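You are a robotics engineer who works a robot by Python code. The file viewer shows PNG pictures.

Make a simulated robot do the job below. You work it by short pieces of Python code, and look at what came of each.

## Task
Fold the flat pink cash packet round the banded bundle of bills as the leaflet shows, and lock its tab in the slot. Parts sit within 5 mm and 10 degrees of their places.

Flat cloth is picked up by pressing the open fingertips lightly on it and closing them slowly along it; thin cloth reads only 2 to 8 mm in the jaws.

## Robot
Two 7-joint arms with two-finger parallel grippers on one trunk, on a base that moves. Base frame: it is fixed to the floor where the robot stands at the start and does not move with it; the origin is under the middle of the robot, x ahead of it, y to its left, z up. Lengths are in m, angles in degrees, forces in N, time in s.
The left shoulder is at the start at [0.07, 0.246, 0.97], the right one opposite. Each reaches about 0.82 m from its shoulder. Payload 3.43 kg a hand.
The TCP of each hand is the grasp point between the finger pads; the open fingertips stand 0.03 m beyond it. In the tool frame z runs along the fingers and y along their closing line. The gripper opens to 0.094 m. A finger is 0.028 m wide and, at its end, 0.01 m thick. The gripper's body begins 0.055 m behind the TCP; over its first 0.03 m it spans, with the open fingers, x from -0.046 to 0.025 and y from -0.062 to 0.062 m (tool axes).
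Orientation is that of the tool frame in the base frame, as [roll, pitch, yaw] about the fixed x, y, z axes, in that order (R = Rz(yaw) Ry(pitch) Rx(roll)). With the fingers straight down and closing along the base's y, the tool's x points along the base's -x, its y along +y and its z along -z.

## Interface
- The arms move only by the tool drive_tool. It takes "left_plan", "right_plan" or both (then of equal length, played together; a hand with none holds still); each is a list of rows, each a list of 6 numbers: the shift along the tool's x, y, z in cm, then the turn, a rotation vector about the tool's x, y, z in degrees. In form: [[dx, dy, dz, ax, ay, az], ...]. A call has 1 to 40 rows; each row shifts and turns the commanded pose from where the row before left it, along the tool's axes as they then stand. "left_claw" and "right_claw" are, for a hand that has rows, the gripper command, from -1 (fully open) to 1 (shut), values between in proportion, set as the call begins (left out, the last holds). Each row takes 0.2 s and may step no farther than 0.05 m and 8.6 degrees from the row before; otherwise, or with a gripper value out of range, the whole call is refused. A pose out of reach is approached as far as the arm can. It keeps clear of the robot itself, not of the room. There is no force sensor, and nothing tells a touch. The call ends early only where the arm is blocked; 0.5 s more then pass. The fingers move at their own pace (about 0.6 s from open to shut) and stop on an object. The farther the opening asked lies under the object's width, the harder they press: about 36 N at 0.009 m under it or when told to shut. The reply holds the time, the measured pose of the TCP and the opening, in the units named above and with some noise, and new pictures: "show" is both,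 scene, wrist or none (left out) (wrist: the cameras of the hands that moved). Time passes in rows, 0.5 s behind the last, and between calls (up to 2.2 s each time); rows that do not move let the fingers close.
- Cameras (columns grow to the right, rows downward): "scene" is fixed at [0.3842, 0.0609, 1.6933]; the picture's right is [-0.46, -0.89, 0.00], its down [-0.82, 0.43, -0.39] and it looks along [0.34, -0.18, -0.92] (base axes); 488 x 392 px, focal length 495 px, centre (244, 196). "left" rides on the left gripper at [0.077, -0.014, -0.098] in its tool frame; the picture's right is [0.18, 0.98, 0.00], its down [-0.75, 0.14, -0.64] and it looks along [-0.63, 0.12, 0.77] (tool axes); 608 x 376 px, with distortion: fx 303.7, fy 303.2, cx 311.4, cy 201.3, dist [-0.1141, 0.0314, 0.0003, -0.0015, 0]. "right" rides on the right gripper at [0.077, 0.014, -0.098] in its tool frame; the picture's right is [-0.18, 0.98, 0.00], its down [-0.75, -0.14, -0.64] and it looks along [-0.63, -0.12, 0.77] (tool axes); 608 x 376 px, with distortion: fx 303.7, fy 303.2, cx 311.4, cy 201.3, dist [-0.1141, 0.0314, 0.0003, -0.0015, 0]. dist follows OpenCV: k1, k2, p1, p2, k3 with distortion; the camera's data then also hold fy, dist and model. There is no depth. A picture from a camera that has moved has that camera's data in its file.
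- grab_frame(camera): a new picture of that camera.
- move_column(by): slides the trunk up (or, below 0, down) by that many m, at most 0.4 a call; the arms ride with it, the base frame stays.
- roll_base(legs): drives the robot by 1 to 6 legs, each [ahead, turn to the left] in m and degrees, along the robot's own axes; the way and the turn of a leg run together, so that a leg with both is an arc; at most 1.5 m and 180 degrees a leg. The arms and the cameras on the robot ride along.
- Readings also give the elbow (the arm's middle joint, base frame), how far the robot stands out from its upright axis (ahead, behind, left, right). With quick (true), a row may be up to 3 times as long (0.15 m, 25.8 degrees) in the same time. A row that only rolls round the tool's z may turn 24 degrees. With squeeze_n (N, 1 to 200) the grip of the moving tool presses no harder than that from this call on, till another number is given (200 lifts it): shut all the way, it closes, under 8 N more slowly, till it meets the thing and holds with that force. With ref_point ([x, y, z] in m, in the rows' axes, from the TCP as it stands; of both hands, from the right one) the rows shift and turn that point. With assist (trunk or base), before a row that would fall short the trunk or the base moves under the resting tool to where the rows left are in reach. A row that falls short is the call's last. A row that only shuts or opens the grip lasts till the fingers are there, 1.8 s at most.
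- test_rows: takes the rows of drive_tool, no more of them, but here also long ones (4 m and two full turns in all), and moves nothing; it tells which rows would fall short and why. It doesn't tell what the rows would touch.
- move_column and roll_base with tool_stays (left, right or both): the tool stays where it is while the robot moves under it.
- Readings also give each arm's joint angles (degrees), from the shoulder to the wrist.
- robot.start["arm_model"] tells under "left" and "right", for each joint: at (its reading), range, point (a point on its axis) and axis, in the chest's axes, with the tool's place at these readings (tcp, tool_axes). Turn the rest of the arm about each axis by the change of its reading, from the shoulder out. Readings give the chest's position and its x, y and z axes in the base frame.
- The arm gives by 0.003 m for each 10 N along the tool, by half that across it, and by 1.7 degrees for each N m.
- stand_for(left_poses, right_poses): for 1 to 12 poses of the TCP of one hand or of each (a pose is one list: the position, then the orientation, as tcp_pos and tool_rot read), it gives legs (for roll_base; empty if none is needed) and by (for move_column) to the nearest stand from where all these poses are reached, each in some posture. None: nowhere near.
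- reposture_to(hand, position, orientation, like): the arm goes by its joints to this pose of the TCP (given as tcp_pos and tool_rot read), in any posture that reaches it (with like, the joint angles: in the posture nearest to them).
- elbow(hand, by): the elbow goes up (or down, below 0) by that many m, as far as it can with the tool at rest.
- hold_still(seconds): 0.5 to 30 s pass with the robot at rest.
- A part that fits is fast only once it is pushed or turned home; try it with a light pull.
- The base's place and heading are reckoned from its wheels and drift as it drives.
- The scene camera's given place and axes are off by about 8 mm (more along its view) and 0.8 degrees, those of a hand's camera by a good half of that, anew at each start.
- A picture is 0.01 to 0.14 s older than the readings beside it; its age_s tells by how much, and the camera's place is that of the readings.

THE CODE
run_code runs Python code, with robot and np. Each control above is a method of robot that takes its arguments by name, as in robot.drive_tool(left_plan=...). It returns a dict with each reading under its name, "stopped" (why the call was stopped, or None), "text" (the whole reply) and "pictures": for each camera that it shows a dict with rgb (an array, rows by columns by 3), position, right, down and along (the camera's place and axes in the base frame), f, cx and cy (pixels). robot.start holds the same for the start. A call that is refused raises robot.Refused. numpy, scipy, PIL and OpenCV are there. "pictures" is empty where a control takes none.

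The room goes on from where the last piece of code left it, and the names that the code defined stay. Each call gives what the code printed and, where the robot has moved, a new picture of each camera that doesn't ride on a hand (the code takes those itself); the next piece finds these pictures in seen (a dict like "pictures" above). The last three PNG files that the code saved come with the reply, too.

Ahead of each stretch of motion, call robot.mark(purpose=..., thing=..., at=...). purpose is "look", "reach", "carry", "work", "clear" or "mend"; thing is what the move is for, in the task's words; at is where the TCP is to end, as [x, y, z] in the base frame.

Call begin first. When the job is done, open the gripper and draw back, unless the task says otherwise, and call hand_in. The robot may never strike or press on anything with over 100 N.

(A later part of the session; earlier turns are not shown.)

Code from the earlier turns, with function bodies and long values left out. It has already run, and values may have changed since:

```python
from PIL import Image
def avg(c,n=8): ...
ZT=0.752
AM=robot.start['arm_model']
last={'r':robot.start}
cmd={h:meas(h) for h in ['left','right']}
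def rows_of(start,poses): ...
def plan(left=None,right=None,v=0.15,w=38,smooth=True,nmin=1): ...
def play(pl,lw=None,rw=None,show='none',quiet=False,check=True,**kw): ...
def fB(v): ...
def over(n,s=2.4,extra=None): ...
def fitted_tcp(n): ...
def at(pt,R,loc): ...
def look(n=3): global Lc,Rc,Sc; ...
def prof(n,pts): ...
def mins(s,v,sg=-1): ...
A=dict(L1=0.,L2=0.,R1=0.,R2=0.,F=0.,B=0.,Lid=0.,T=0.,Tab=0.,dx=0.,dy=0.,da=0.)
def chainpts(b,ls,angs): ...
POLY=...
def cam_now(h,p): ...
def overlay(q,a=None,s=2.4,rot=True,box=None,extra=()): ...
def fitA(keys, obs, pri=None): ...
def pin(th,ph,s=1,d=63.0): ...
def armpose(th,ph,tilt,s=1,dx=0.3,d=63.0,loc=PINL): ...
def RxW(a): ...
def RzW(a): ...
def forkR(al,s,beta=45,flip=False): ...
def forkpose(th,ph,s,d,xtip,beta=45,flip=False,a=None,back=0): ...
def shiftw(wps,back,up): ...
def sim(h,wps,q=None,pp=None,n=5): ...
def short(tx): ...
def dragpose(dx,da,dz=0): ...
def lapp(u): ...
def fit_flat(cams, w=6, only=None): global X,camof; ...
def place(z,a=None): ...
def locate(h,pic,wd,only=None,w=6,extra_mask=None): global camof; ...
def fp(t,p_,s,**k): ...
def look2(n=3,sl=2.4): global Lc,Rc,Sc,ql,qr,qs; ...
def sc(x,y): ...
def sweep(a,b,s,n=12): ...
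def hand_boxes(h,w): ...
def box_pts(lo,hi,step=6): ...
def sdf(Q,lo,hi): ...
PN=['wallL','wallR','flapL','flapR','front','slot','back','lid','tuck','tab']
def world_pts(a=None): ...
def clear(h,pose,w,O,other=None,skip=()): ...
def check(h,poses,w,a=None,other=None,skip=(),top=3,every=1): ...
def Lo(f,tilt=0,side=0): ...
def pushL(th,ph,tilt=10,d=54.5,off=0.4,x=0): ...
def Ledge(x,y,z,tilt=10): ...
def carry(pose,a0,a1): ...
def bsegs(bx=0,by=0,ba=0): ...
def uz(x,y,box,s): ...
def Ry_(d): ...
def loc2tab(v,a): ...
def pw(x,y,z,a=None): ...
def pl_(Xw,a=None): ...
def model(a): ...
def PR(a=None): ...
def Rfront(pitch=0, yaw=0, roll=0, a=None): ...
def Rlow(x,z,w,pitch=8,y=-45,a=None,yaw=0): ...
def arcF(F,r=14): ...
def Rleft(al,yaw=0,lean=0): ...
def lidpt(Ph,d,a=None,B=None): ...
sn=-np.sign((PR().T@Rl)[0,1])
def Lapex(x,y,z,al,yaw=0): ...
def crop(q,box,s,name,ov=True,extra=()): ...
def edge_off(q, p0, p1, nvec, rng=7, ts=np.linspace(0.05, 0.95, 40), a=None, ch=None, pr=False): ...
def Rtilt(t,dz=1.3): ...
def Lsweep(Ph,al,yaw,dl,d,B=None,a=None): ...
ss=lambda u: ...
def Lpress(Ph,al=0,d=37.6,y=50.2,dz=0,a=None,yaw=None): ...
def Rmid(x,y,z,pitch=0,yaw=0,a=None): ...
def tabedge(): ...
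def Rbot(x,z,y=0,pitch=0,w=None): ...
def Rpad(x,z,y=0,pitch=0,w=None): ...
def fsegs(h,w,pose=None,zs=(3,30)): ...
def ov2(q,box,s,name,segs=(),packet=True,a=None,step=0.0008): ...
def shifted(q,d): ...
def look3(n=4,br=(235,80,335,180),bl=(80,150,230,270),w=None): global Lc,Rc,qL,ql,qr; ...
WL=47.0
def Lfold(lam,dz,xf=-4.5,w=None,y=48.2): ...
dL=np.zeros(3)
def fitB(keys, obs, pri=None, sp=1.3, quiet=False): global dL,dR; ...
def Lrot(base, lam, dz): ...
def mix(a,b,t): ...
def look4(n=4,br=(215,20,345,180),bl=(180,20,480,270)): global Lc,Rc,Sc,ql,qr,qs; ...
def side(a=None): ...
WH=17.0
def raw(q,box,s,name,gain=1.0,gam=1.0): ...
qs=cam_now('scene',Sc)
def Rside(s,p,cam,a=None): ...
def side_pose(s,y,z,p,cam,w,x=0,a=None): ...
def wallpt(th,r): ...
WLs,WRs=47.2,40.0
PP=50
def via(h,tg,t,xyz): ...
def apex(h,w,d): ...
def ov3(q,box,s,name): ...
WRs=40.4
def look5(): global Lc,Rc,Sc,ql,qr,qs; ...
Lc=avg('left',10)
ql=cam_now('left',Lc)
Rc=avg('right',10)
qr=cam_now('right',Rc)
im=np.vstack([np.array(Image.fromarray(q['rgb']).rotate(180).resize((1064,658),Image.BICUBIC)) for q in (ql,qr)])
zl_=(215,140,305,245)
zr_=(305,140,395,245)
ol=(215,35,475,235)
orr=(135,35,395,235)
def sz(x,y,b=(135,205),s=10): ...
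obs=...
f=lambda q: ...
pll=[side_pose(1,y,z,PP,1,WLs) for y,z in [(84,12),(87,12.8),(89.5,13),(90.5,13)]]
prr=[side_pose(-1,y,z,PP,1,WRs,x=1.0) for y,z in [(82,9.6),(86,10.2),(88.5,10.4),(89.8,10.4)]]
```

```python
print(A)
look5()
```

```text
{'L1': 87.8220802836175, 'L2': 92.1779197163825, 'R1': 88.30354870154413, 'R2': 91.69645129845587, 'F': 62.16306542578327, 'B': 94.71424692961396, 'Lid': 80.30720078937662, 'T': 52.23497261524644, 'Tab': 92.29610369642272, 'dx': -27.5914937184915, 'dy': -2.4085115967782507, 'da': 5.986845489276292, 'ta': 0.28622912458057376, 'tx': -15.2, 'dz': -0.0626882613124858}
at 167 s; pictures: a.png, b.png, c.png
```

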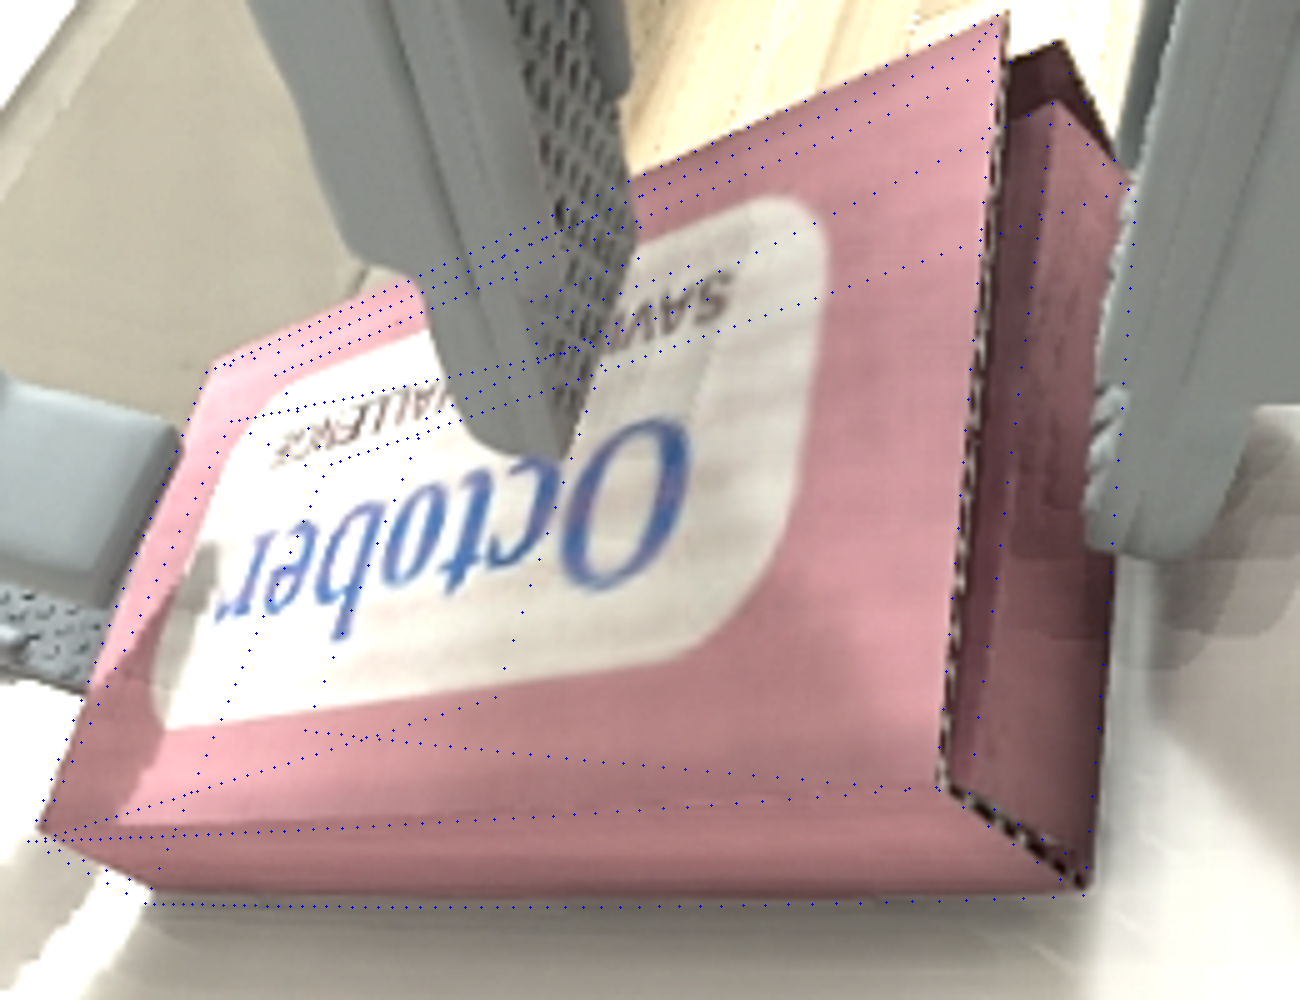

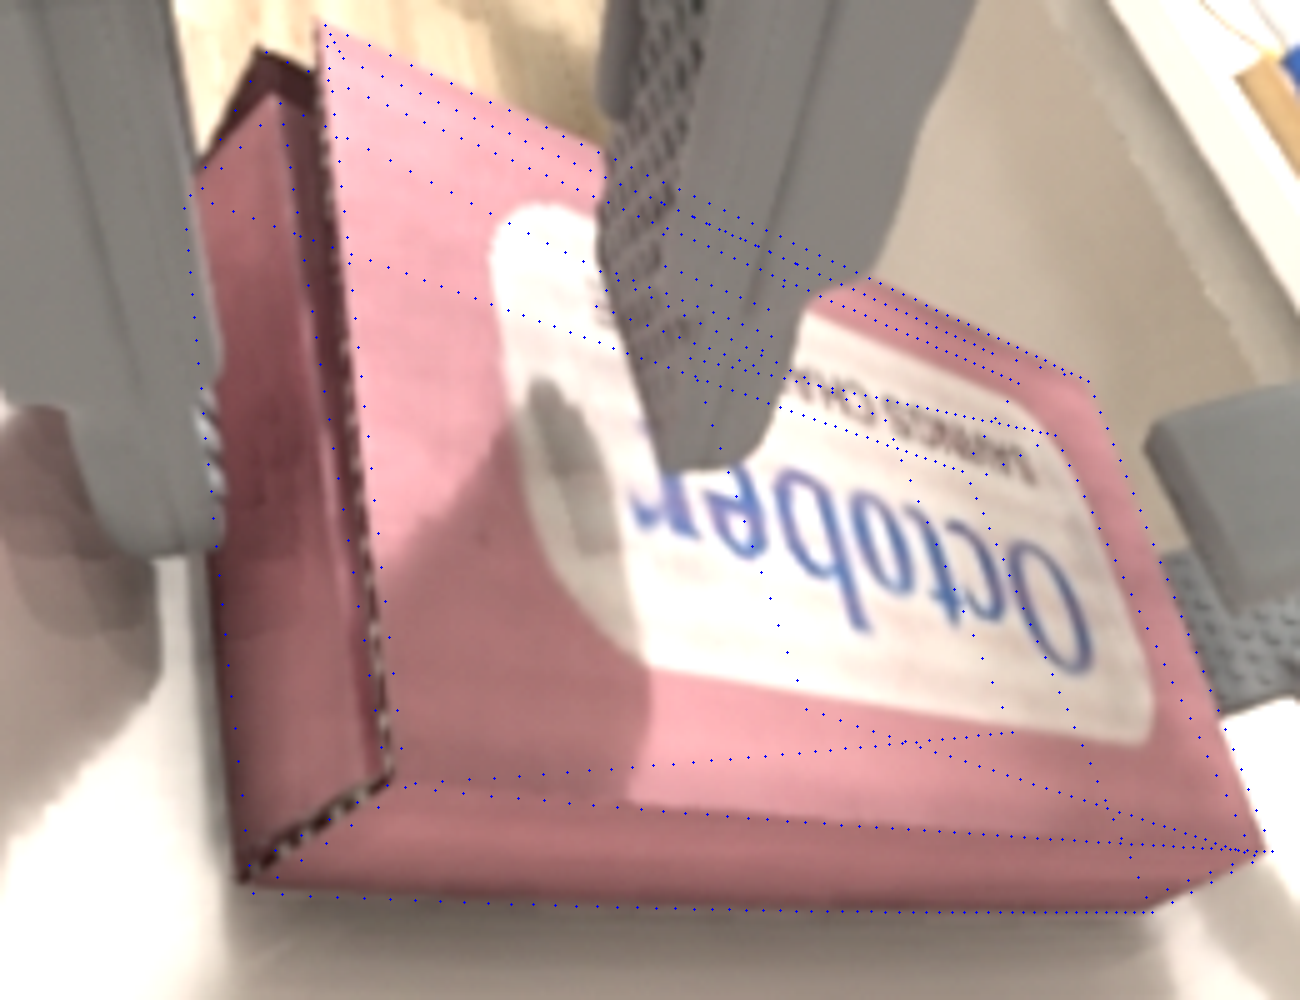

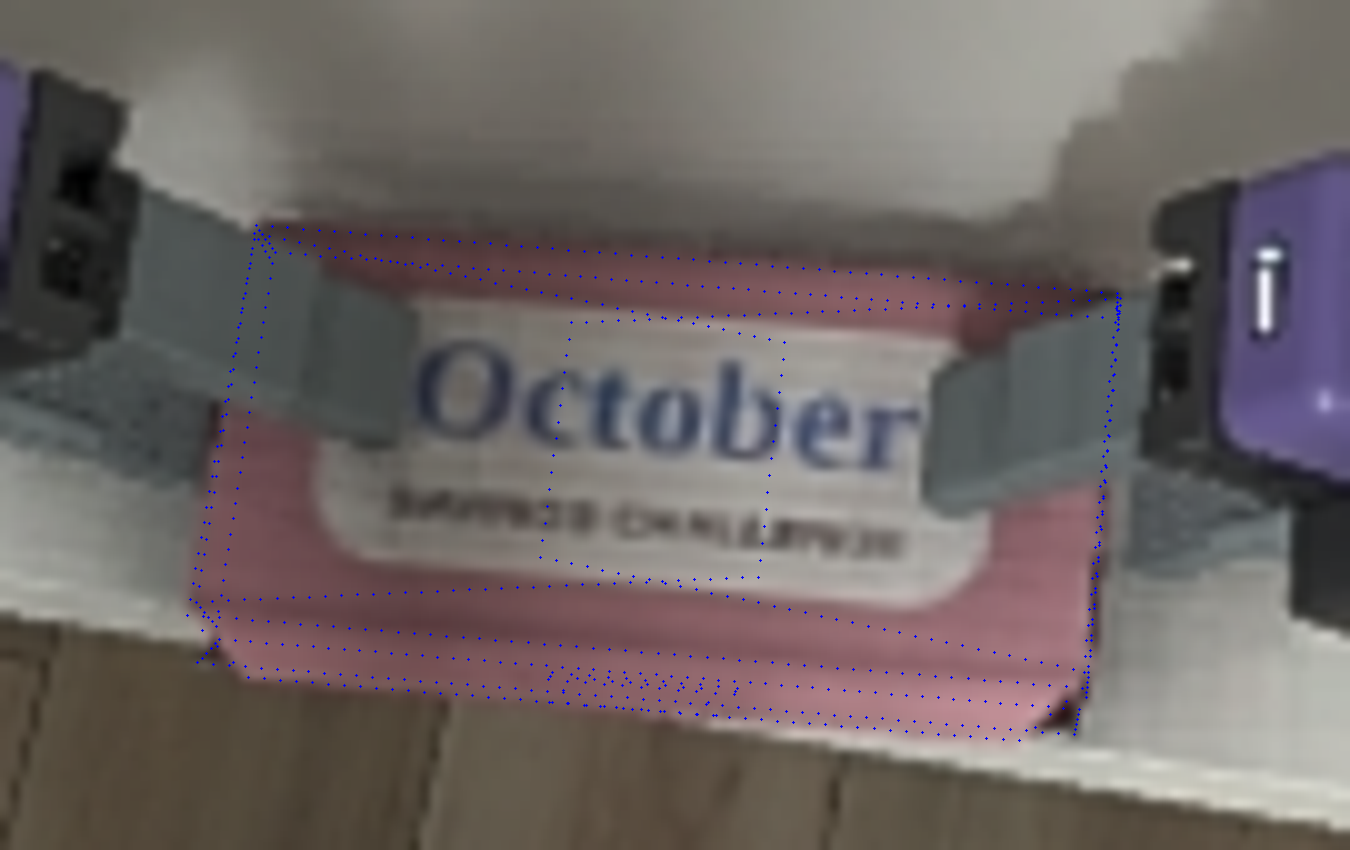

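```python
print(PN,POLY)
print({k:pl_(v).round(1) for k,v in model(A).items()})
```

```text
['wallL', 'wallR', 'flapL', 'flapR', 'front', 'slot', 'back', 'lid', 'tuck', 'tab'] [['L0f', 'L1f', 'L1b', 'L0b'], ['R0f', 'R1f', 'R1b', 'R0b'], ['L1f', 'L2f', 'L2b', 'L1b'], ['R1f', 'R2f', 'R2b', 'R1b'], ['F0l', 'F3l', 'F3r', 'F0r'], ['F1l', 'F2l', 'F2r', 'F1r'], ['B0l', 'B1l', 'B1r', 'B0r'], ['B1l', 'B2l', 'B2r', 'B1r'], ['B2l', 'B3l', 'B3r', 'B2r'], ['T0l', 'T1l', 'T1r', 'T0r']]
{'L0f': array([-37.6,  85.5,   0.5]), 'L0b': array([37.6, 85.5,  0.5]), 'L1f': array([-37.6,  86.2,  19. ]), 'L1b': array([37.6, 86.2, 19. ]), 'L2f': array([-23.8, -21. ,  19. ]), 'L2b': array([ 23.8, -21. ,  19. ]), 'R0f': array([-37.6, -85.5,   0.5]), 'R0b': array([ 37.6, -85.5,   0.5]), 'R1f': array([-37.6, -86.1,  20.8]), 'R1b': array([ 37.6, -86.1,  20.8]), 'R2f': array([-23.7,  21.1,  20.8]), 'R2b': array([23.7, 21.1, 20.8]), 'F0l': array([-40. ,  84.4,   0.5]), 'F0r': array([-40. , -84.4,   0.5]), 'F1l': array([-42.3,  18. ,   4.9]), 'F1r': array([-42.3, -18. ,   4.9]), 'F2l': array([-44.9,  18. ,   9.8]), 'F2r': array([-44.9, -18. ,   9.8]), 'F3l': array([-49.1,  84.4,  17.7]), 'F3r': array([-49.1, -84.4,  17.7]), 'B0l': array([40. , 85.4,  0.5]), 'B0r': array([ 40. , -85.4,   0.5]), 'B1l': array([38.2, 85.4, 22.1]), 'B1r': array([ 38.2, -85.4,  22.1]), 'B2l': array([-42.8,  85.4,  29.2]), 'B2r': array([-42.8, -85.4,  29.2]), 'B3l': array([-51.6,  74. ,  19.6]), 'B3r': array([-51.6, -74. ,  19.6]), 'T0l': array([-51.6,  16. ,  19.6]), 'T0r': array([-51.6, -16. ,  19.6]), 'T1l': array([-45.3,  12. ,  14.3]), 'T1r': array([-45.3, -12. ,  14.3])}
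at 167 s; pictures: none, as the robot has not moved
```

```python
ol=(215,35,475,235);orr=(135,35,395,235)
obs=[('l','B2l',uz(1008,12,ol,5)),('l','B1l',uz(942,786,ol,5)),('l','B0l',uz(1088,888,ol,5)),('l','L1f',uz(1056,100,ol,5)),('l','F3l',uz(1060,42,ol,5)),('l','B2r',uz(207,370,ol,5)),('l','B1r',uz(38,828,ol,5)),('l','B0r',uz(160,892,ol,5)),
('r','B2r',uz(318,17,orr,5)),('r','B1r',uz(392,776,orr,5)),('r','B0r',uz(240,884,orr,5)),('r','R1f',uz(275,93,orr,5)),('r','F3r',uz(258,47,orr,5)),('r','B2l',uz(1092,381,orr,5)),('r','B1l',uz(1267,850,orr,5)),('r','B0l',uz(1155,908,orr,5))]
A0=dict(A)
fitB(['dx','dy','da','B','Lid','F','L1','R1'],obs)
A['L2']=180-A['L1'];A['R2']=180-A['R1']
raw(ql,(215,35,345,235),6,'a.png',2.2,0.8);raw(qr,(285,35,395,235),6,'b.png',2.0,0.8)
print(side());tabedge()
```

```text
{'dx': (-28.5, 0.9), 'dy': (-3.0, 0.9), 'da': (5.7, 0.1), 'B': (94.0, 0.5), 'Lid': (80.8, 0.5), 'F': (63.2, 1.8), 'L1': (89.1, 1.3), 'R1': (88.9, 1.2)} dL [ 0.4 -0.7  0.8] dR [-0.4  0.7 -0.1] [ 0.8 -0.1 -0.2  0.6 -0.2  0.1 -0.1 -0.4 -0.   0.  -1.3  0.7  0.1 -1.1  1.1 -0.3 -0.4  0.3 -0.  -0.3 -0.   0.6  0.1 -0.2 -0.5  0.4  0.7  0.2 -0.7 -0.6  1.1
 -0.8]
left tip true [ 0.9 71.5 28.1] cmd [ 0.6 72.9 28.2]
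right tip true [ -0.5 -74.6  23.2] cmd [  2.3 -73.8  23.4]
(array([[-42.5,  29.5],
       [-51.3,  20. ],
       [-45. ,  14.6]]), array([[-42.3,   5. ],
       [-44.7,   9.9],
       [-48.8,  17.9]]))
-85 -46.1; -35 -42.4; 0 -39.8; 52 -36.0; 85 -33.6;
at 167 s; pictures: a.png, b.png
```

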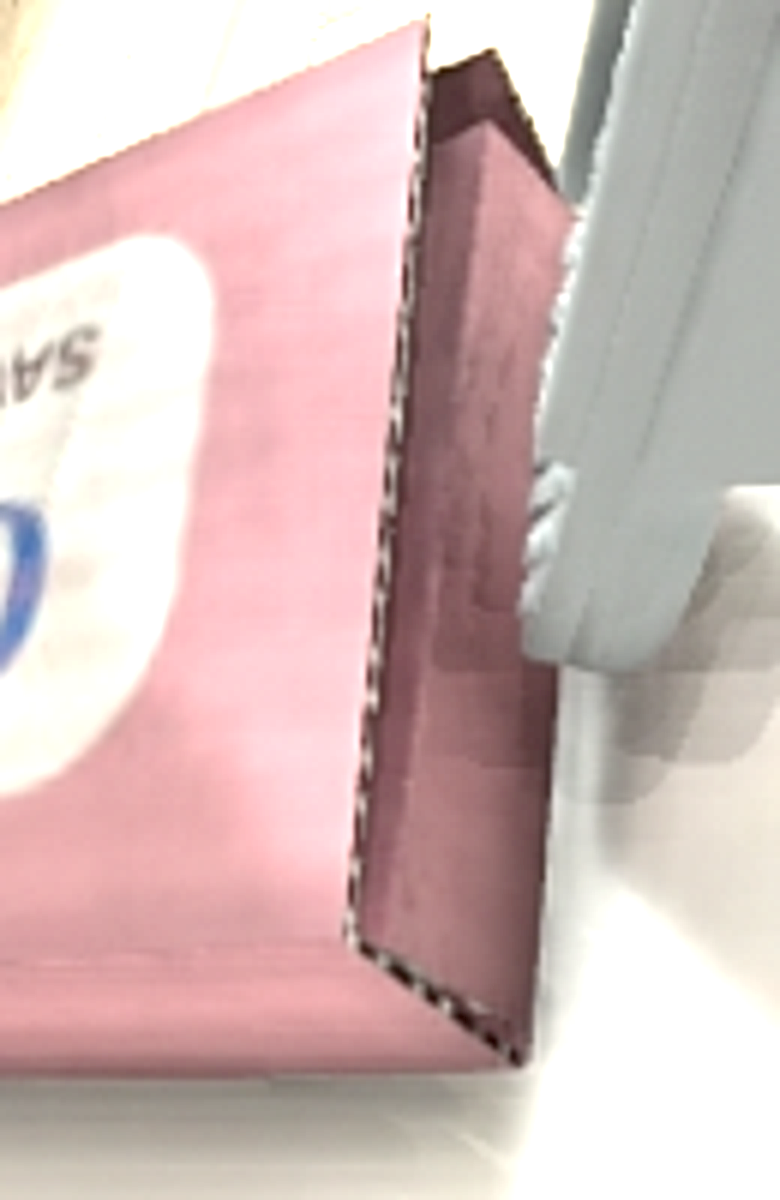

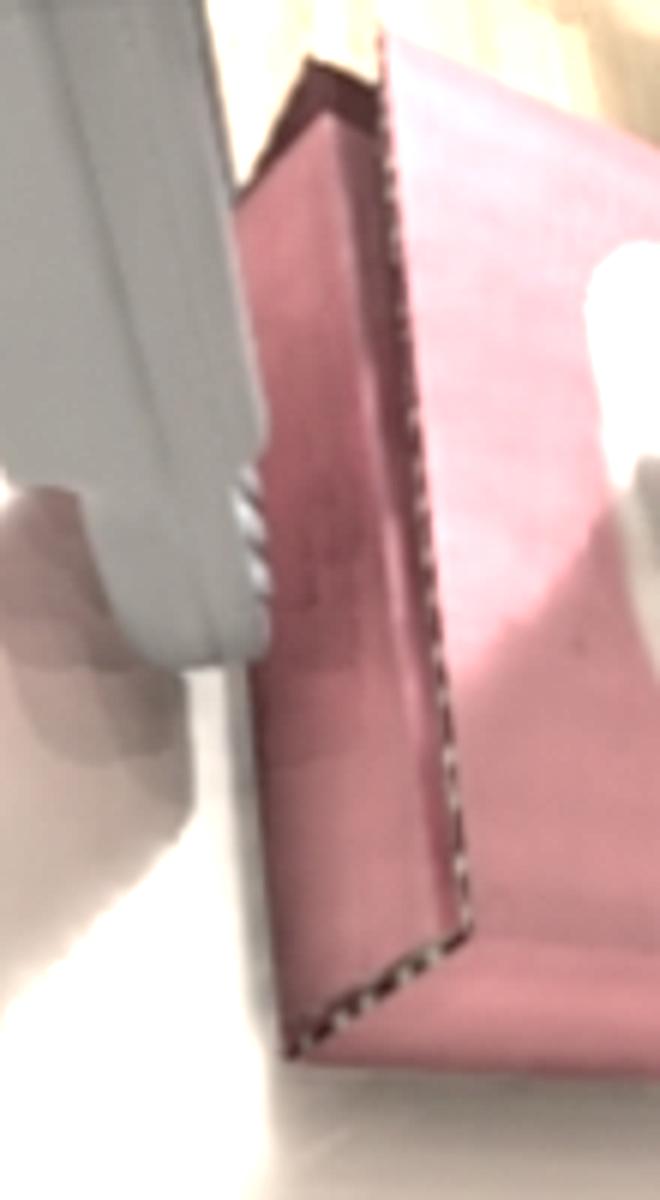

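```python
print(sn,WL,WH)
for lam in (-18,0,18): print(lam,(PR().T@Rleft(0,0,lam)).round(2).tolist())
WB=0.047*1000
def Lback(xb,zb,lam=-18,y=-20,w=WB,al=0): return at(pw(xb,y,zb),Rleft(al,0,lam),(0,-sn*w/2,30))
def tips(ps,w):
    p,R=ps;return [pl_(p+R@np.array([0,s*(w/2+t),30])/1000).round(1).tolist() for s in (-1,1) for t in (0,9.7)]
tg=Lback(45,16.5);print(tips(tg,WB))
Lw=[via('left',tg,0.12,(1,74,48)),via('left',tg,0.55,(12,40,62)),via('left',tg,0.95,(24,-12,50)),tg]
WF=30
tr=Rpad(-62,12,-32,0,WF)
Rw=[via('right',tr,0.06,(-3,-90,44)),via('right',tr,0.45,(-48,-92,62)),via('right',tr,0.85,(-72,-52,44)),tr]
pl=plan(Lw,Rw,v=0.15,w=38)
print(len(pl['left']))
O=world_pts()
for i,(a_,b_) in enumerate(zip(pl['left'],pl['right'])):
    rl=clear('left',a_,0.047,O,('right',b_,0.04));rr=clear('right',b_,0.04 if i<2 else 0.03,O)
    f=lambda r_:[(n,k,round(float(d),1)) for n,(d,k) in sorted(r_.items(),key=lambda t:t[1][0])[:2]]
    print(i,f(rl),round(float(rl['other'][0])),'|',f(rr))
print(sim('left',Lw)[0].round(),sim('left',Lw)[1]);print(sim('right',Rw)[0].round(),sim('right',Rw)[1])
print(AM['left']['range'],AM['right']['range'])
print(robot.test_rows(left_plan=rows_of(cmd['left'],pl['left']),right_plan=rows_of(cmd['right'],pl['right']))['text'])
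```

```text
-1.0 47.0 17.0
-18 [[0.0, 0.95, -0.31], [1.0, -0.0, 0.0], [-0.0, -0.31, -0.95]]
0 [[0.0, 1.0, -0.0], [1.0, -0.0, 0.0], [-0.0, -0.0, -1.0]]
18 [[0.0, 0.95, 0.3], [1.0, -0.0, -0.0], [-0.0, 0.3, -0.95]]
[[0.4, -20.0, 31.2], [-8.8, -20.0, 34.3], [45.0, -20.0, 16.5], [54.2, -20.0, 13.5]]
22
0 [('wallL', 'tip-', 5.2), ('flapL', 'tip-', 5.6)] 104 | [('wallR', 'tip+', 9.0), ('flapR', 'tip+', 9.2)]
1 [('lid', 'tip-', 5.8), ('wallL', 'tip-', 8.3)] 111 | [('lid', 'tip+', 21.0), ('wallR', 'tip+', 22.5)]
2 [('lid', 'tip-', 8.9), ('wallL', 'tip-', 15.4)] 113 | [('lid', 'tip-', 23.8), ('wallR', 'tip+', 27.8)]
3 [('lid', 'tip-', 12.2), ('wallL', 'tip-', 19.0)] 112 | [('lid', 'tip-', 23.7), ('tuck', 'tip-', 25.9)]
4 [('lid', 'tip-', 14.2), ('wallL', 'tip-', 21.6)] 111 | [('lid', 'tip-', 23.5), ('tuck', 'tip-', 23.7)]
5 [('lid', 'tip-', 16.0), ('wallL', 'tip-', 23.9)] 109 | [('lid', 'tip-', 23.4), ('tuck', 'tip-', 23.4)]
6 [('lid', 'tip-', 18.6), ('wallL', 'tip-', 25.7)] 108 | [('lid', 'tip-', 25.0), ('tuck', 'tip-', 25.0)]
7 [('lid', 'tip-', 20.7), ('wallL', 'tip-', 27.2)] 107 | [('lid', 'tip-', 27.2), ('tuck', 'tip-', 27.2)]
8 [('lid', 'tip-', 22.6), ('wallL', 'tip-', 29.4)] 102 | [('lid', 'tip-', 29.4), ('tuck', 'tip-', 29.4)]
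9 [('lid', 'tip-', 25.1), ('flapL', 'tip-', 32.1)] 87 | [('lid', 'tip-', 30.8), ('tuck', 'tip-', 30.8)]
10 [('lid', 'tip-', 27.2), ('flapL', 'tip-', 34.3)] 79 | [('lid', 'tip-', 31.3), ('tuck', 'tip-', 31.3)]
11 [('lid', 'tip-', 28.9), ('flapL', 'tip-', 36.1)] 73 | [('lid', 'tip-', 31.1), ('tuck', 'tip-', 31.1)]
12 [('lid', 'tip-', 30.3), ('flapL', 'tip-', 37.6)] 75 | [('lid', 'tip-', 30.3), ('tuck', 'tip-', 30.3)]
13 [('lid', 'tip-', 31.6), ('back', 'tip+', 36.4)] 75 | [('tuck', 'tip-', 29.4), ('lid', 'tip-', 29.6)]
14 [('lid', 'tip-', 32.5), ('back', 'tip+', 34.6)] 83 | [('tuck', 'tip-', 27.9), ('lid', 'tip-', 29.6)]
15 [('back', 'tip+', 32.8), ('lid', 'tip+', 32.8)] 79 | [('tuck', 'tip-', 26.3), ('front', 'tip-', 29.7)]
16 [('back', 'tip+', 30.7), ('lid', 'tip+', 30.7)] 70 | [('tuck', 'tip-', 25.3), ('front', 'tip-', 28.5)]
17 [('back', 'tip+', 28.2), ('lid', 'tip+', 28.2)] 64 | [('tuck', 'tip-', 24.7), ('front', 'tip-', 27.7)]
18 [('back', 'tip+', 25.2), ('lid', 'tip+', 25.2)] 60 | [('tuck', 'tip-', 22.3), ('front', 'tip-', 25.2)]
19 [('back', 'tip+', 18.4), ('lid', 'tip+', 18.4)] 57 | [('tuck', 'tip-', 17.1), ('tab', 'tip-', 19.2)]
20 [('back', 'tip+', 7.0), ('lid', 'tip+', 7.0)] 55 | [('tuck', 'tip-', 13.8), ('tab', 'tip-', 14.4)]
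21 [('lid', 'tip-', 5.6), ('back', 'tip+', 6.1)] 55 | [('tuck', 'tip-', 13.3), ('tab', 'tip-', 13.5)]
[[  97.   47.   82.   89.  -42.  -72. -105.]
 [ 110.   25.   69.   73.  -33.  -88.  -55.]
 [  97.  -13.   65.   11.   -7. -130.  -16.]
 [  94.  -14.   69.   11.  -13. -128.  -12.]] 1.482898646112732
[[ 101.   31.   74.   73.  -28.  -74. -140.]
 [ 121.   32.   62.  112.  -84.  -66. -119.]
 [ 117.    9.   48.  124. -123. -105.  -88.]
 [ 110.   -1.   39.  117. -132. -120.  -85.]] 0.0005278821717077832
[[-66.0, 170.0], [-23.0, 147.0], [-147.0, 147.0], [2.0, 144.0], [-164.0, 164.0], [-164.0, 164.0], [-172.0, 172.0]] [[-66.0, 170.0], [-23.0, 147.0], [-147.0, 147.0], [2.0, 144.0], [-164.0, 164.0], [-164.0, 164.0], [-172.0, 172.0]]
left hand would fall short: row 20, 21 (row 20: the arm is stretched; short by 0.008 m and 5.0 degrees; no clear posture reaches the last pose from here; it does with the base 0.1 m ahead and 0.0 to the left; it does with the tool turned by [-16.0, -25.0, 0.0] degrees about the base axes; with assist the robot looks for a place from which the rows are in reach)
at 167 s; pictures: scene
```

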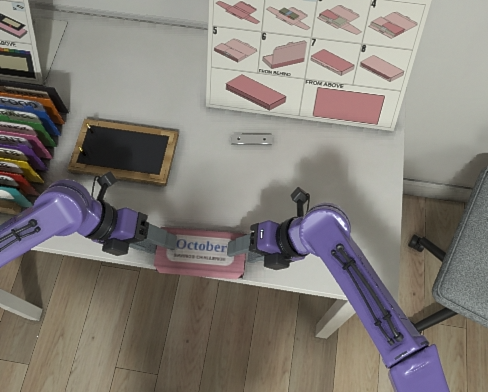

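```python
print(last['r']['text'][:1500]);print(ZT)
for lam in (-18,-13):
  for al in (0,15,30,45):
    for y in (-15,10,35):
        tg=Lback(45,16.5,lam,y,al=al);Lw=[via('left',tg,0.12,(1,74,48)),via('left',tg,0.55,(12,(74+y)/2,62)),via('left',tg,0.95,(24,y+5,50)),tg]
        q,e=sim('left',Lw);print(lam,al,y,q[-1].round(),round(e,2),(PR().T@tg[1])[:,2].round(2))
```

```text
time: 166.7
left_tcp_pos: [0.721, 0.0943, 0.8004]
left_tool_rot: [140.2, -0.4, -32.5]
left_width: 0.0472
left_joint angles: [90.2, 48.4, 86.5, 88.2, -40.7, -68.9, -122.9]
left_elbow: [0.6992, 0.5226, 0.9681]
right_tcp_pos: [0.62, -0.0618, 0.7963]
right_tool_rot: [-140.1, -0.4, -32.4]
right_width: 0.0402
right_joint angles: [95.8, 28.0, 75.9, 67.9, -22.2, -75.1, -140.1]
right_elbow: [0.2218, -0.126, 0.9882]
left joints allow a turn about the tool's z of: [60.0, -350.0]
right joints allow a turn about the tool's z of: [350.0, -40.0]
trunk travel left (down, up): [-0.549, 0.291]
robot x, y, heading: [0.1969, 0.3664, -40.3]
stands out: [0.714, 0.272, 0.512, 0.432]
chest position: [0.1955, 0.3656, 0.9674]
chest axes: [[0.7634, -0.646, -0.0002], [0.646, 0.7634, 0.0], [0.0002, -0.0001, 1.0]]
0.7499728295155825
-18 0 -15 [  94.  -13.   69.   11.  -12. -129.  -12.] 1.32 [-0.31  0.   -0.95]
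-18 0 10 [  94.  -12.   63.   11.   -6. -131.  -13.] 0.53 [-0.31  0.   -0.95]
-18 0 35 [  98.   -5.   59.   21.   -3. -127.  -14.] 0.0 [-0.31  0.   -0.95]
-18 15 -15 [  98.   -0.   65.   29.   -5. -111.  -19.] 0.0 [-0.3  -0.26 -0.92]
-18 15 10 [ 100.    6.   63.   37.   -6. -108.  -20.] 0.0 [-0.3  -0.26 -0.92]
-18 15 35 [ 102.   11.   62.   43.   -7. -106.  -21.] 0.0 [-0.3  -0.26 -0.92]
-18 30 -15 [ 98.  14.  67.  47.  -7. -92. -27.] 0.0 [-0.27 -0.5  -0.82]
-18 30 10 [ 99.  18.  67.  51.  -8. -92. -28.] 0.0 [-0.27 -0.5  -0.82]
-18 30 35 [100.  22.  66.  54.  -8. -92. -29.] 0.0 [-0.27 -0.5  -0.82]
-18 45 -15 [ 95.  24.  71.  58.  -6. -78. -37.] 0.0 [-0.22 -0.71 -0.67]
-18 45 10 [ 96.  28.  71.  60.  -6. -79. -38.] 0.0 [-0.22 -0.71 -0.67]
-18 45 35 [ 96.  31.  71.  62.  -6. -80. -39.] 0.0 [-0.22 -0.71 -0.67]
-13 0 -15 [  95.  -14.   61.   11.   -9. -125.  -14.] 0.07 [-0.23  0.   -0.97]
-13 0 10 [ 101.   -3.   59.   31.  -11. -115.  -15.] 0.0 [-0.23  0.   -0.97]
-13 0 35 [ 104.    3.   58.   40.  -12. -112.  -16.] 0.0 [-0.23  0.   -0.97]
-13 15 -15 [102.   6.  63.  43. -13. -99. -21.] 0.0 [-0.22 -0.26 -0.94]
-13 15 10 [103.  11.  62.  49. -14. -97. -22.] 0.0 [-0.22 -0.26 -0.94]
-13 15 35 [104.  15.  62.  53. -14. -97. -23.] 0.0 [-0.22 -0.26 -0.94]
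-13 30 -15 [101.  18.  67.  56. -14. -83. -29.] 0.0 [-0.2  -0.5  -0.84]
-13 30 10 [101.  22.  66.  59. -14. -84. -30.] 0.0 [-0.2  -0.5  -0.84]
-13 30 35 [102.  25.  66.  62. -14. -84. -31.] 0.0 [-0.2  -0.5  -0.84]
-13 45 -15 [ 96.  27.  71.  64. -12. -71. -40.] 0.0 [-0.16 -0.71 -0.69]
-13 45 10 [ 96.  31.  71.  66. -11. -72. -41.] 0.0 [-0.16 -0.71 -0.69]
-13 45 35 [ 97.  34.  71.  68. -11. -74. -42.] 0.0 [-0.16 -0.71 -0.69]
at 167 s; pictures: none, as the robot has not moved
```

```python
AL=18
def Lb(xb,zb,y=-16): return Lback(xb,zb,-18,y,al=AL)
def corners(ps,w):
    p,R=ps;return [pl_(p+R@np.array([u,s*w/2,30])/1000).round(1).tolist() for s in (-1,1) for u in (14,-14)]
tg=Lb(45,21.5);print(corners(tg,WB))
Lw=[via('left',tg,0.12,(1,74,48)),via('left',tg,0.55,(12,36,54)),via('left',tg,0.95,(23,-8,46)),tg]
Rw=[via('right',tr,0.06,(-4,-88,42)),via('right',tr,0.45,(-44,-88,54)),via('right',tr,0.85,(-70,-52,40)),tr]
pl=plan(Lw,Rw,v=0.15,w=38)
O=world_pts();mn=[]
for i,(a_,b_) in enumerate(zip(pl['left'],pl['right'])):
    rl=clear('left',a_,0.047,O,('right',b_,0.04));rr=clear('right',b_,0.04 if i<2 else 0.03,O)
    f=lambda r_:[(n,k,round(float(d),1)) for n,(d,k) in sorted(r_.items(),key=lambda t:t[1][0])[:1]]
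    print(i,f(rl),round(float(rl['other'][0])),'|',f(rr),round(float(rr['table'][0])));mn+=[f(rl)[0][2],f(rr)[0][2]]
print(sim('left',Lw)[0].round())
tx=robot.test_rows(left_plan=rows_of(cmd['left'],pl['left']),right_plan=rows_of(cmd['right'],pl['right']))['text'];print(tx,min(mn))
if min(mn)>3 and 'would fall short' not in tx:
    robot.mark(purpose='mend',thing='pink cash packet: front wall and lid, to lock the tab again',at=[float(v) for v in tr[0]])
    play(pl,rw=0.030)
    look2()
```

```text
[[-1.0, -2.7, 32.1], [1.7, -29.3, 40.4], [43.6, -2.7, 17.4], [46.4, -29.3, 25.6]]
0 [('wallL', 'tip-', 5.1)] 103 | [('wallR', 'tip+', 8.3)] 11
1 [('lid', 'tip-', 5.5)] 109 | [('lid', 'tip+', 18.6)] 23
2 [('lid', 'tip-', 8.8)] 111 | [('lid', 'tip-', 20.7)] 29
3 [('lid', 'tip-', 10.9)] 111 | [('lid', 'tip-', 19.5)] 32
4 [('lid', 'tip-', 11.4)] 109 | [('lid', 'tip-', 18.2)] 35
5 [('lid', 'tip-', 11.5)] 107 | [('lid', 'tip-', 16.8)] 39
6 [('lid', 'tip-', 11.6)] 104 | [('lid', 'tip-', 17.0)] 42
7 [('lid', 'tip-', 11.0)] 103 | [('lid', 'tip-', 18.7)] 45
8 [('lid', 'tip-', 11.9)] 102 | [('lid', 'tip-', 20.5)] 45
9 [('lid', 'tip-', 13.5)] 96 | [('lid', 'tip-', 22.0)] 45
10 [('lid', 'tip-', 14.9)] 89 | [('lid', 'tip-', 22.9)] 45
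11 [('lid', 'tip-', 16.3)] 84 | [('lid', 'tip-', 23.2)] 44
12 [('lid', 'tip-', 17.7)] 84 | [('lid', 'tip-', 23.1)] 42
13 [('lid', 'tip-', 19.0)] 87 | [('tuck', 'tip-', 22.9)] 41
14 [('lid', 'tip-', 20.2)] 83 | [('tuck', 'tip-', 22.0)] 40
15 [('lid', 'tip-', 21.3)] 78 | [('tuck', 'tip-', 21.4)] 39
16 [('back', 'tip+', 22.1)] 71 | [('tuck', 'tip-', 21.6)] 38
17 [('back', 'tip+', 20.1)] 65 | [('tuck', 'tip-', 21.8)] 36
18 [('back', 'tip+', 17.7)] 60 | [('tuck', 'tip-', 20.2)] 33
19 [('back', 'tip+', 14.9)] 56 | [('tuck', 'tip-', 16.2)] 27
20 [('back', 'tip+', 6.2)] 55 | [('tuck', 'tip-', 13.7)] 21
21 [('back', 'tip+', 4.9)] 54 | [('tuck', 'tip-', 13.3)] 19
[[  96.   47.   83.   88.  -40.  -72. -107.]
 [ 105.   30.   72.   73.  -29.  -83.  -61.]
 [ 102.    7.   66.   40.   -8. -105.  -24.]
 [  99.    3.   65.   34.   -6. -107.  -20.]]
every row is in reach 4.9
t 171.7 stopped None
  left P [ 3.2 -7.4 57.9] err mm [-0.2 -0.8  1.8] deg [ 0.2 -0.3 -0.1] w 0.0472 q [99.0, 2.6, 64.2, 33.7, -5.2, -106.8, -20.0]
  right P [-119.   -45.9   24.9] err mm [-2.  -1.9 -1.6] deg [-0.2 -0.2 -0.1] w 0.0304 q [113.1, -5.2, 36.7, 117.0, -127.9, -119.9, -80.2]
at 172 s; pictures: scene, a.png, b.png, c.png
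```

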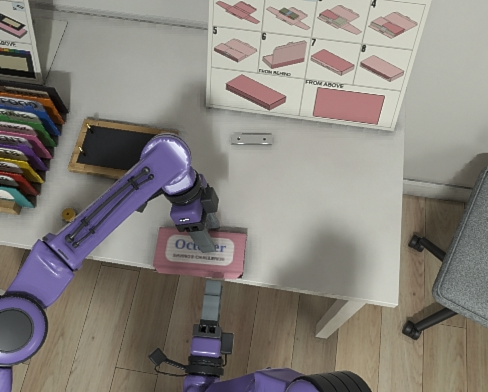

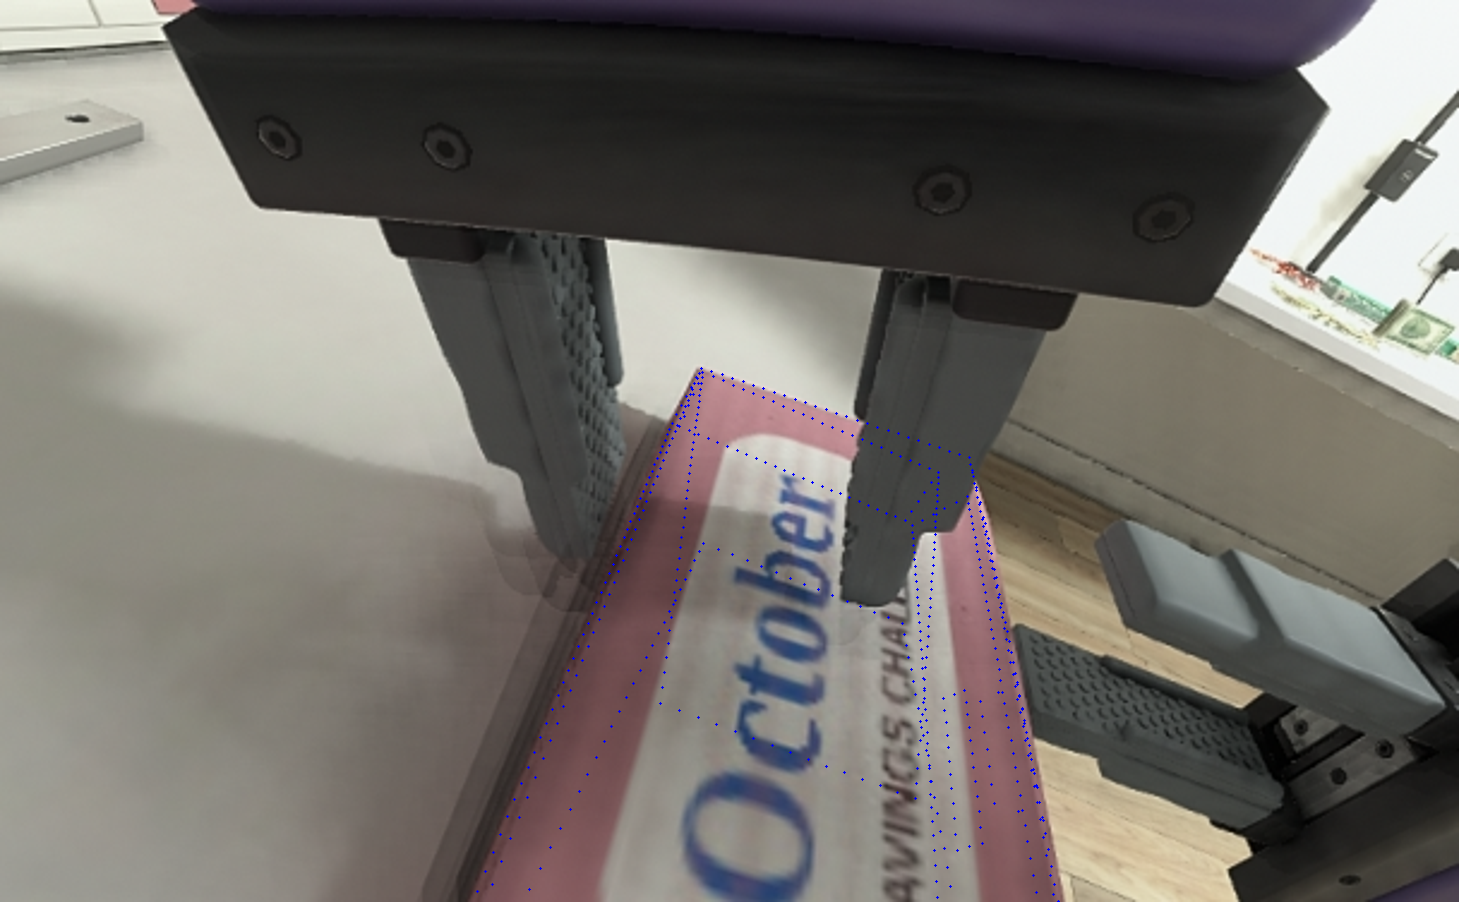

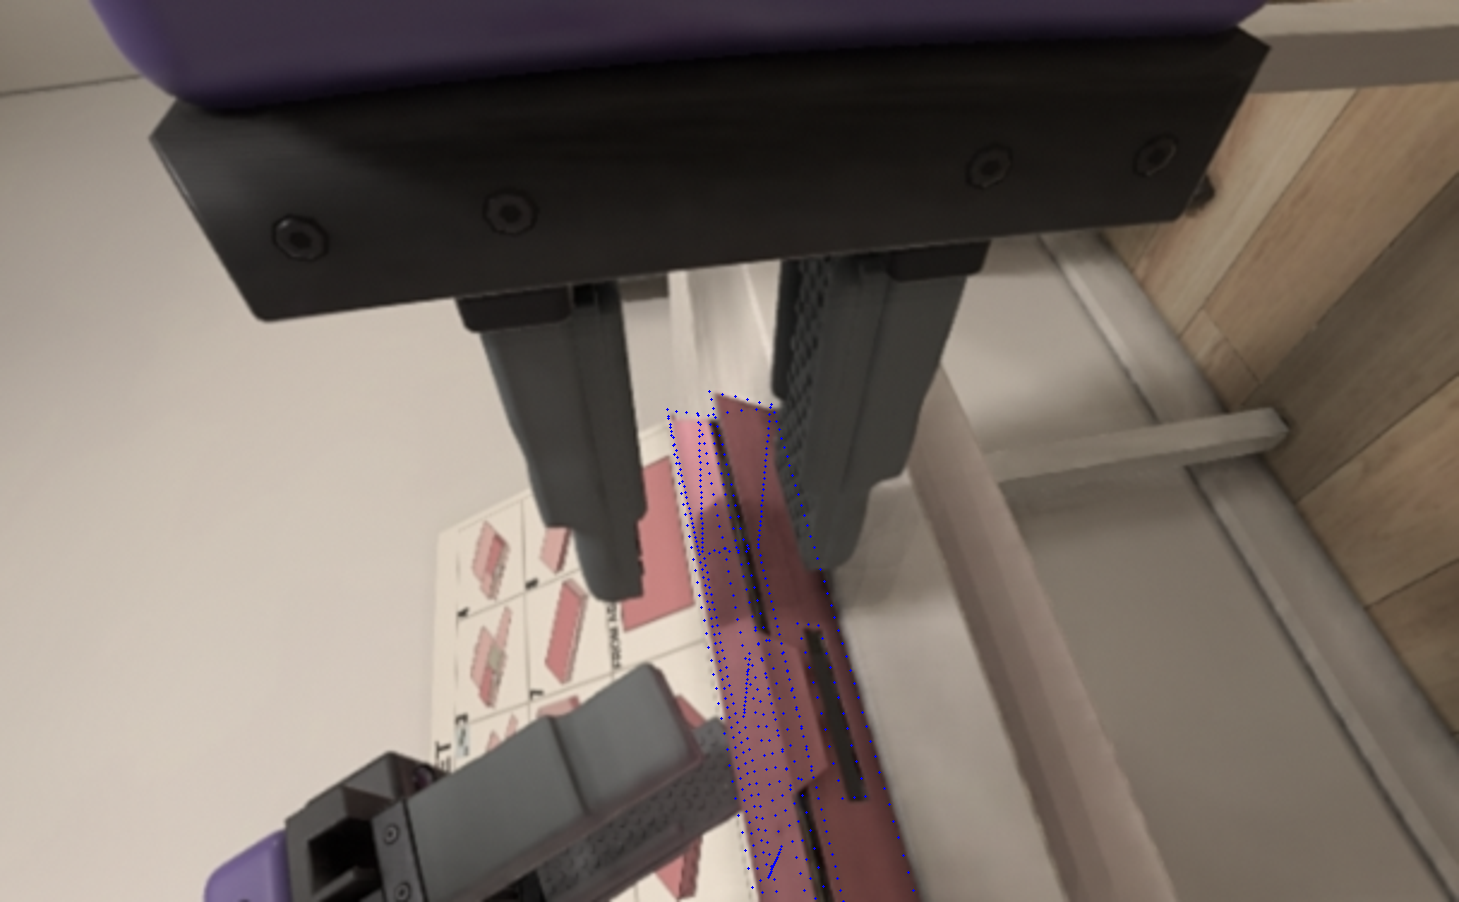

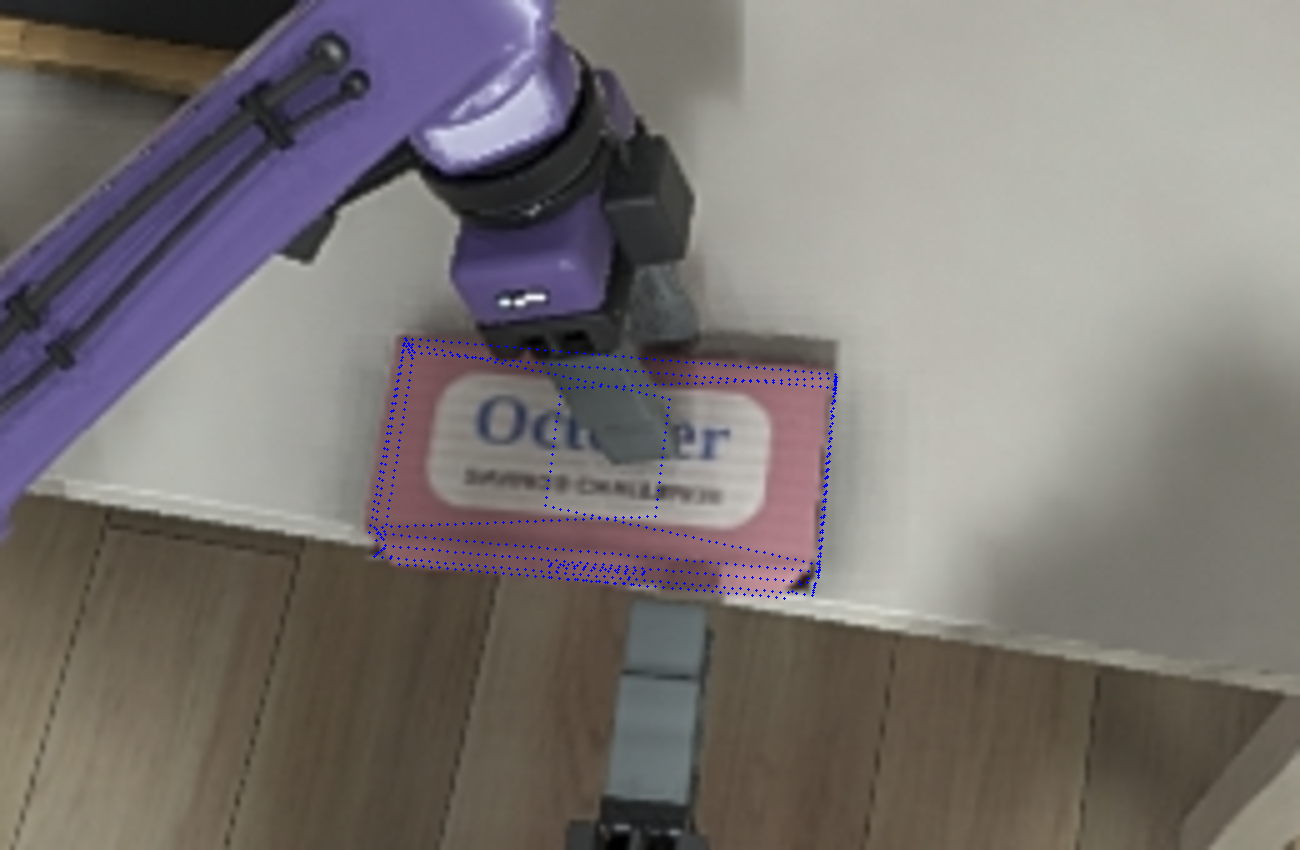

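```python
Rc=avg('right',8);qr=cam_now('right',Rc);Lc=avg('left',6);ql=cam_now('left',Lc)
fb=(215,0,345,225)
def rawT(q,box,s,name,gain=1.0,gam=1.0,ov=False):
    qq=dict(q,rgb=(255*np.clip(q['rgb']/255*gain,0,1)**gam).astype(np.uint8))
    if ov: im=overlay(qq,s=s,box=box)
    else: im=np.array(Image.fromarray(qq['rgb']).crop(box).resize((int((box[2]-box[0])*s),int((box[3]-box[1])*s)),Image.BICUBIC))[::-1,::-1]
    Image.fromarray(np.ascontiguousarray(np.rot90(im,-1))).save(name)
def uzT(x,y,box,s):
    H=(box[3]-box[1])*s
    return uz(y,H-x,box,s)
rawT(qr,fb,7,'a.png',1.8,0.85);rawT(qr,fb,7,'b.png',1.8,0.85,True)
print(pl_(qr['position']))
```

```text
[-191.8241   44.5044   38.4442]
at 172 s; pictures: a.png, b.png
```

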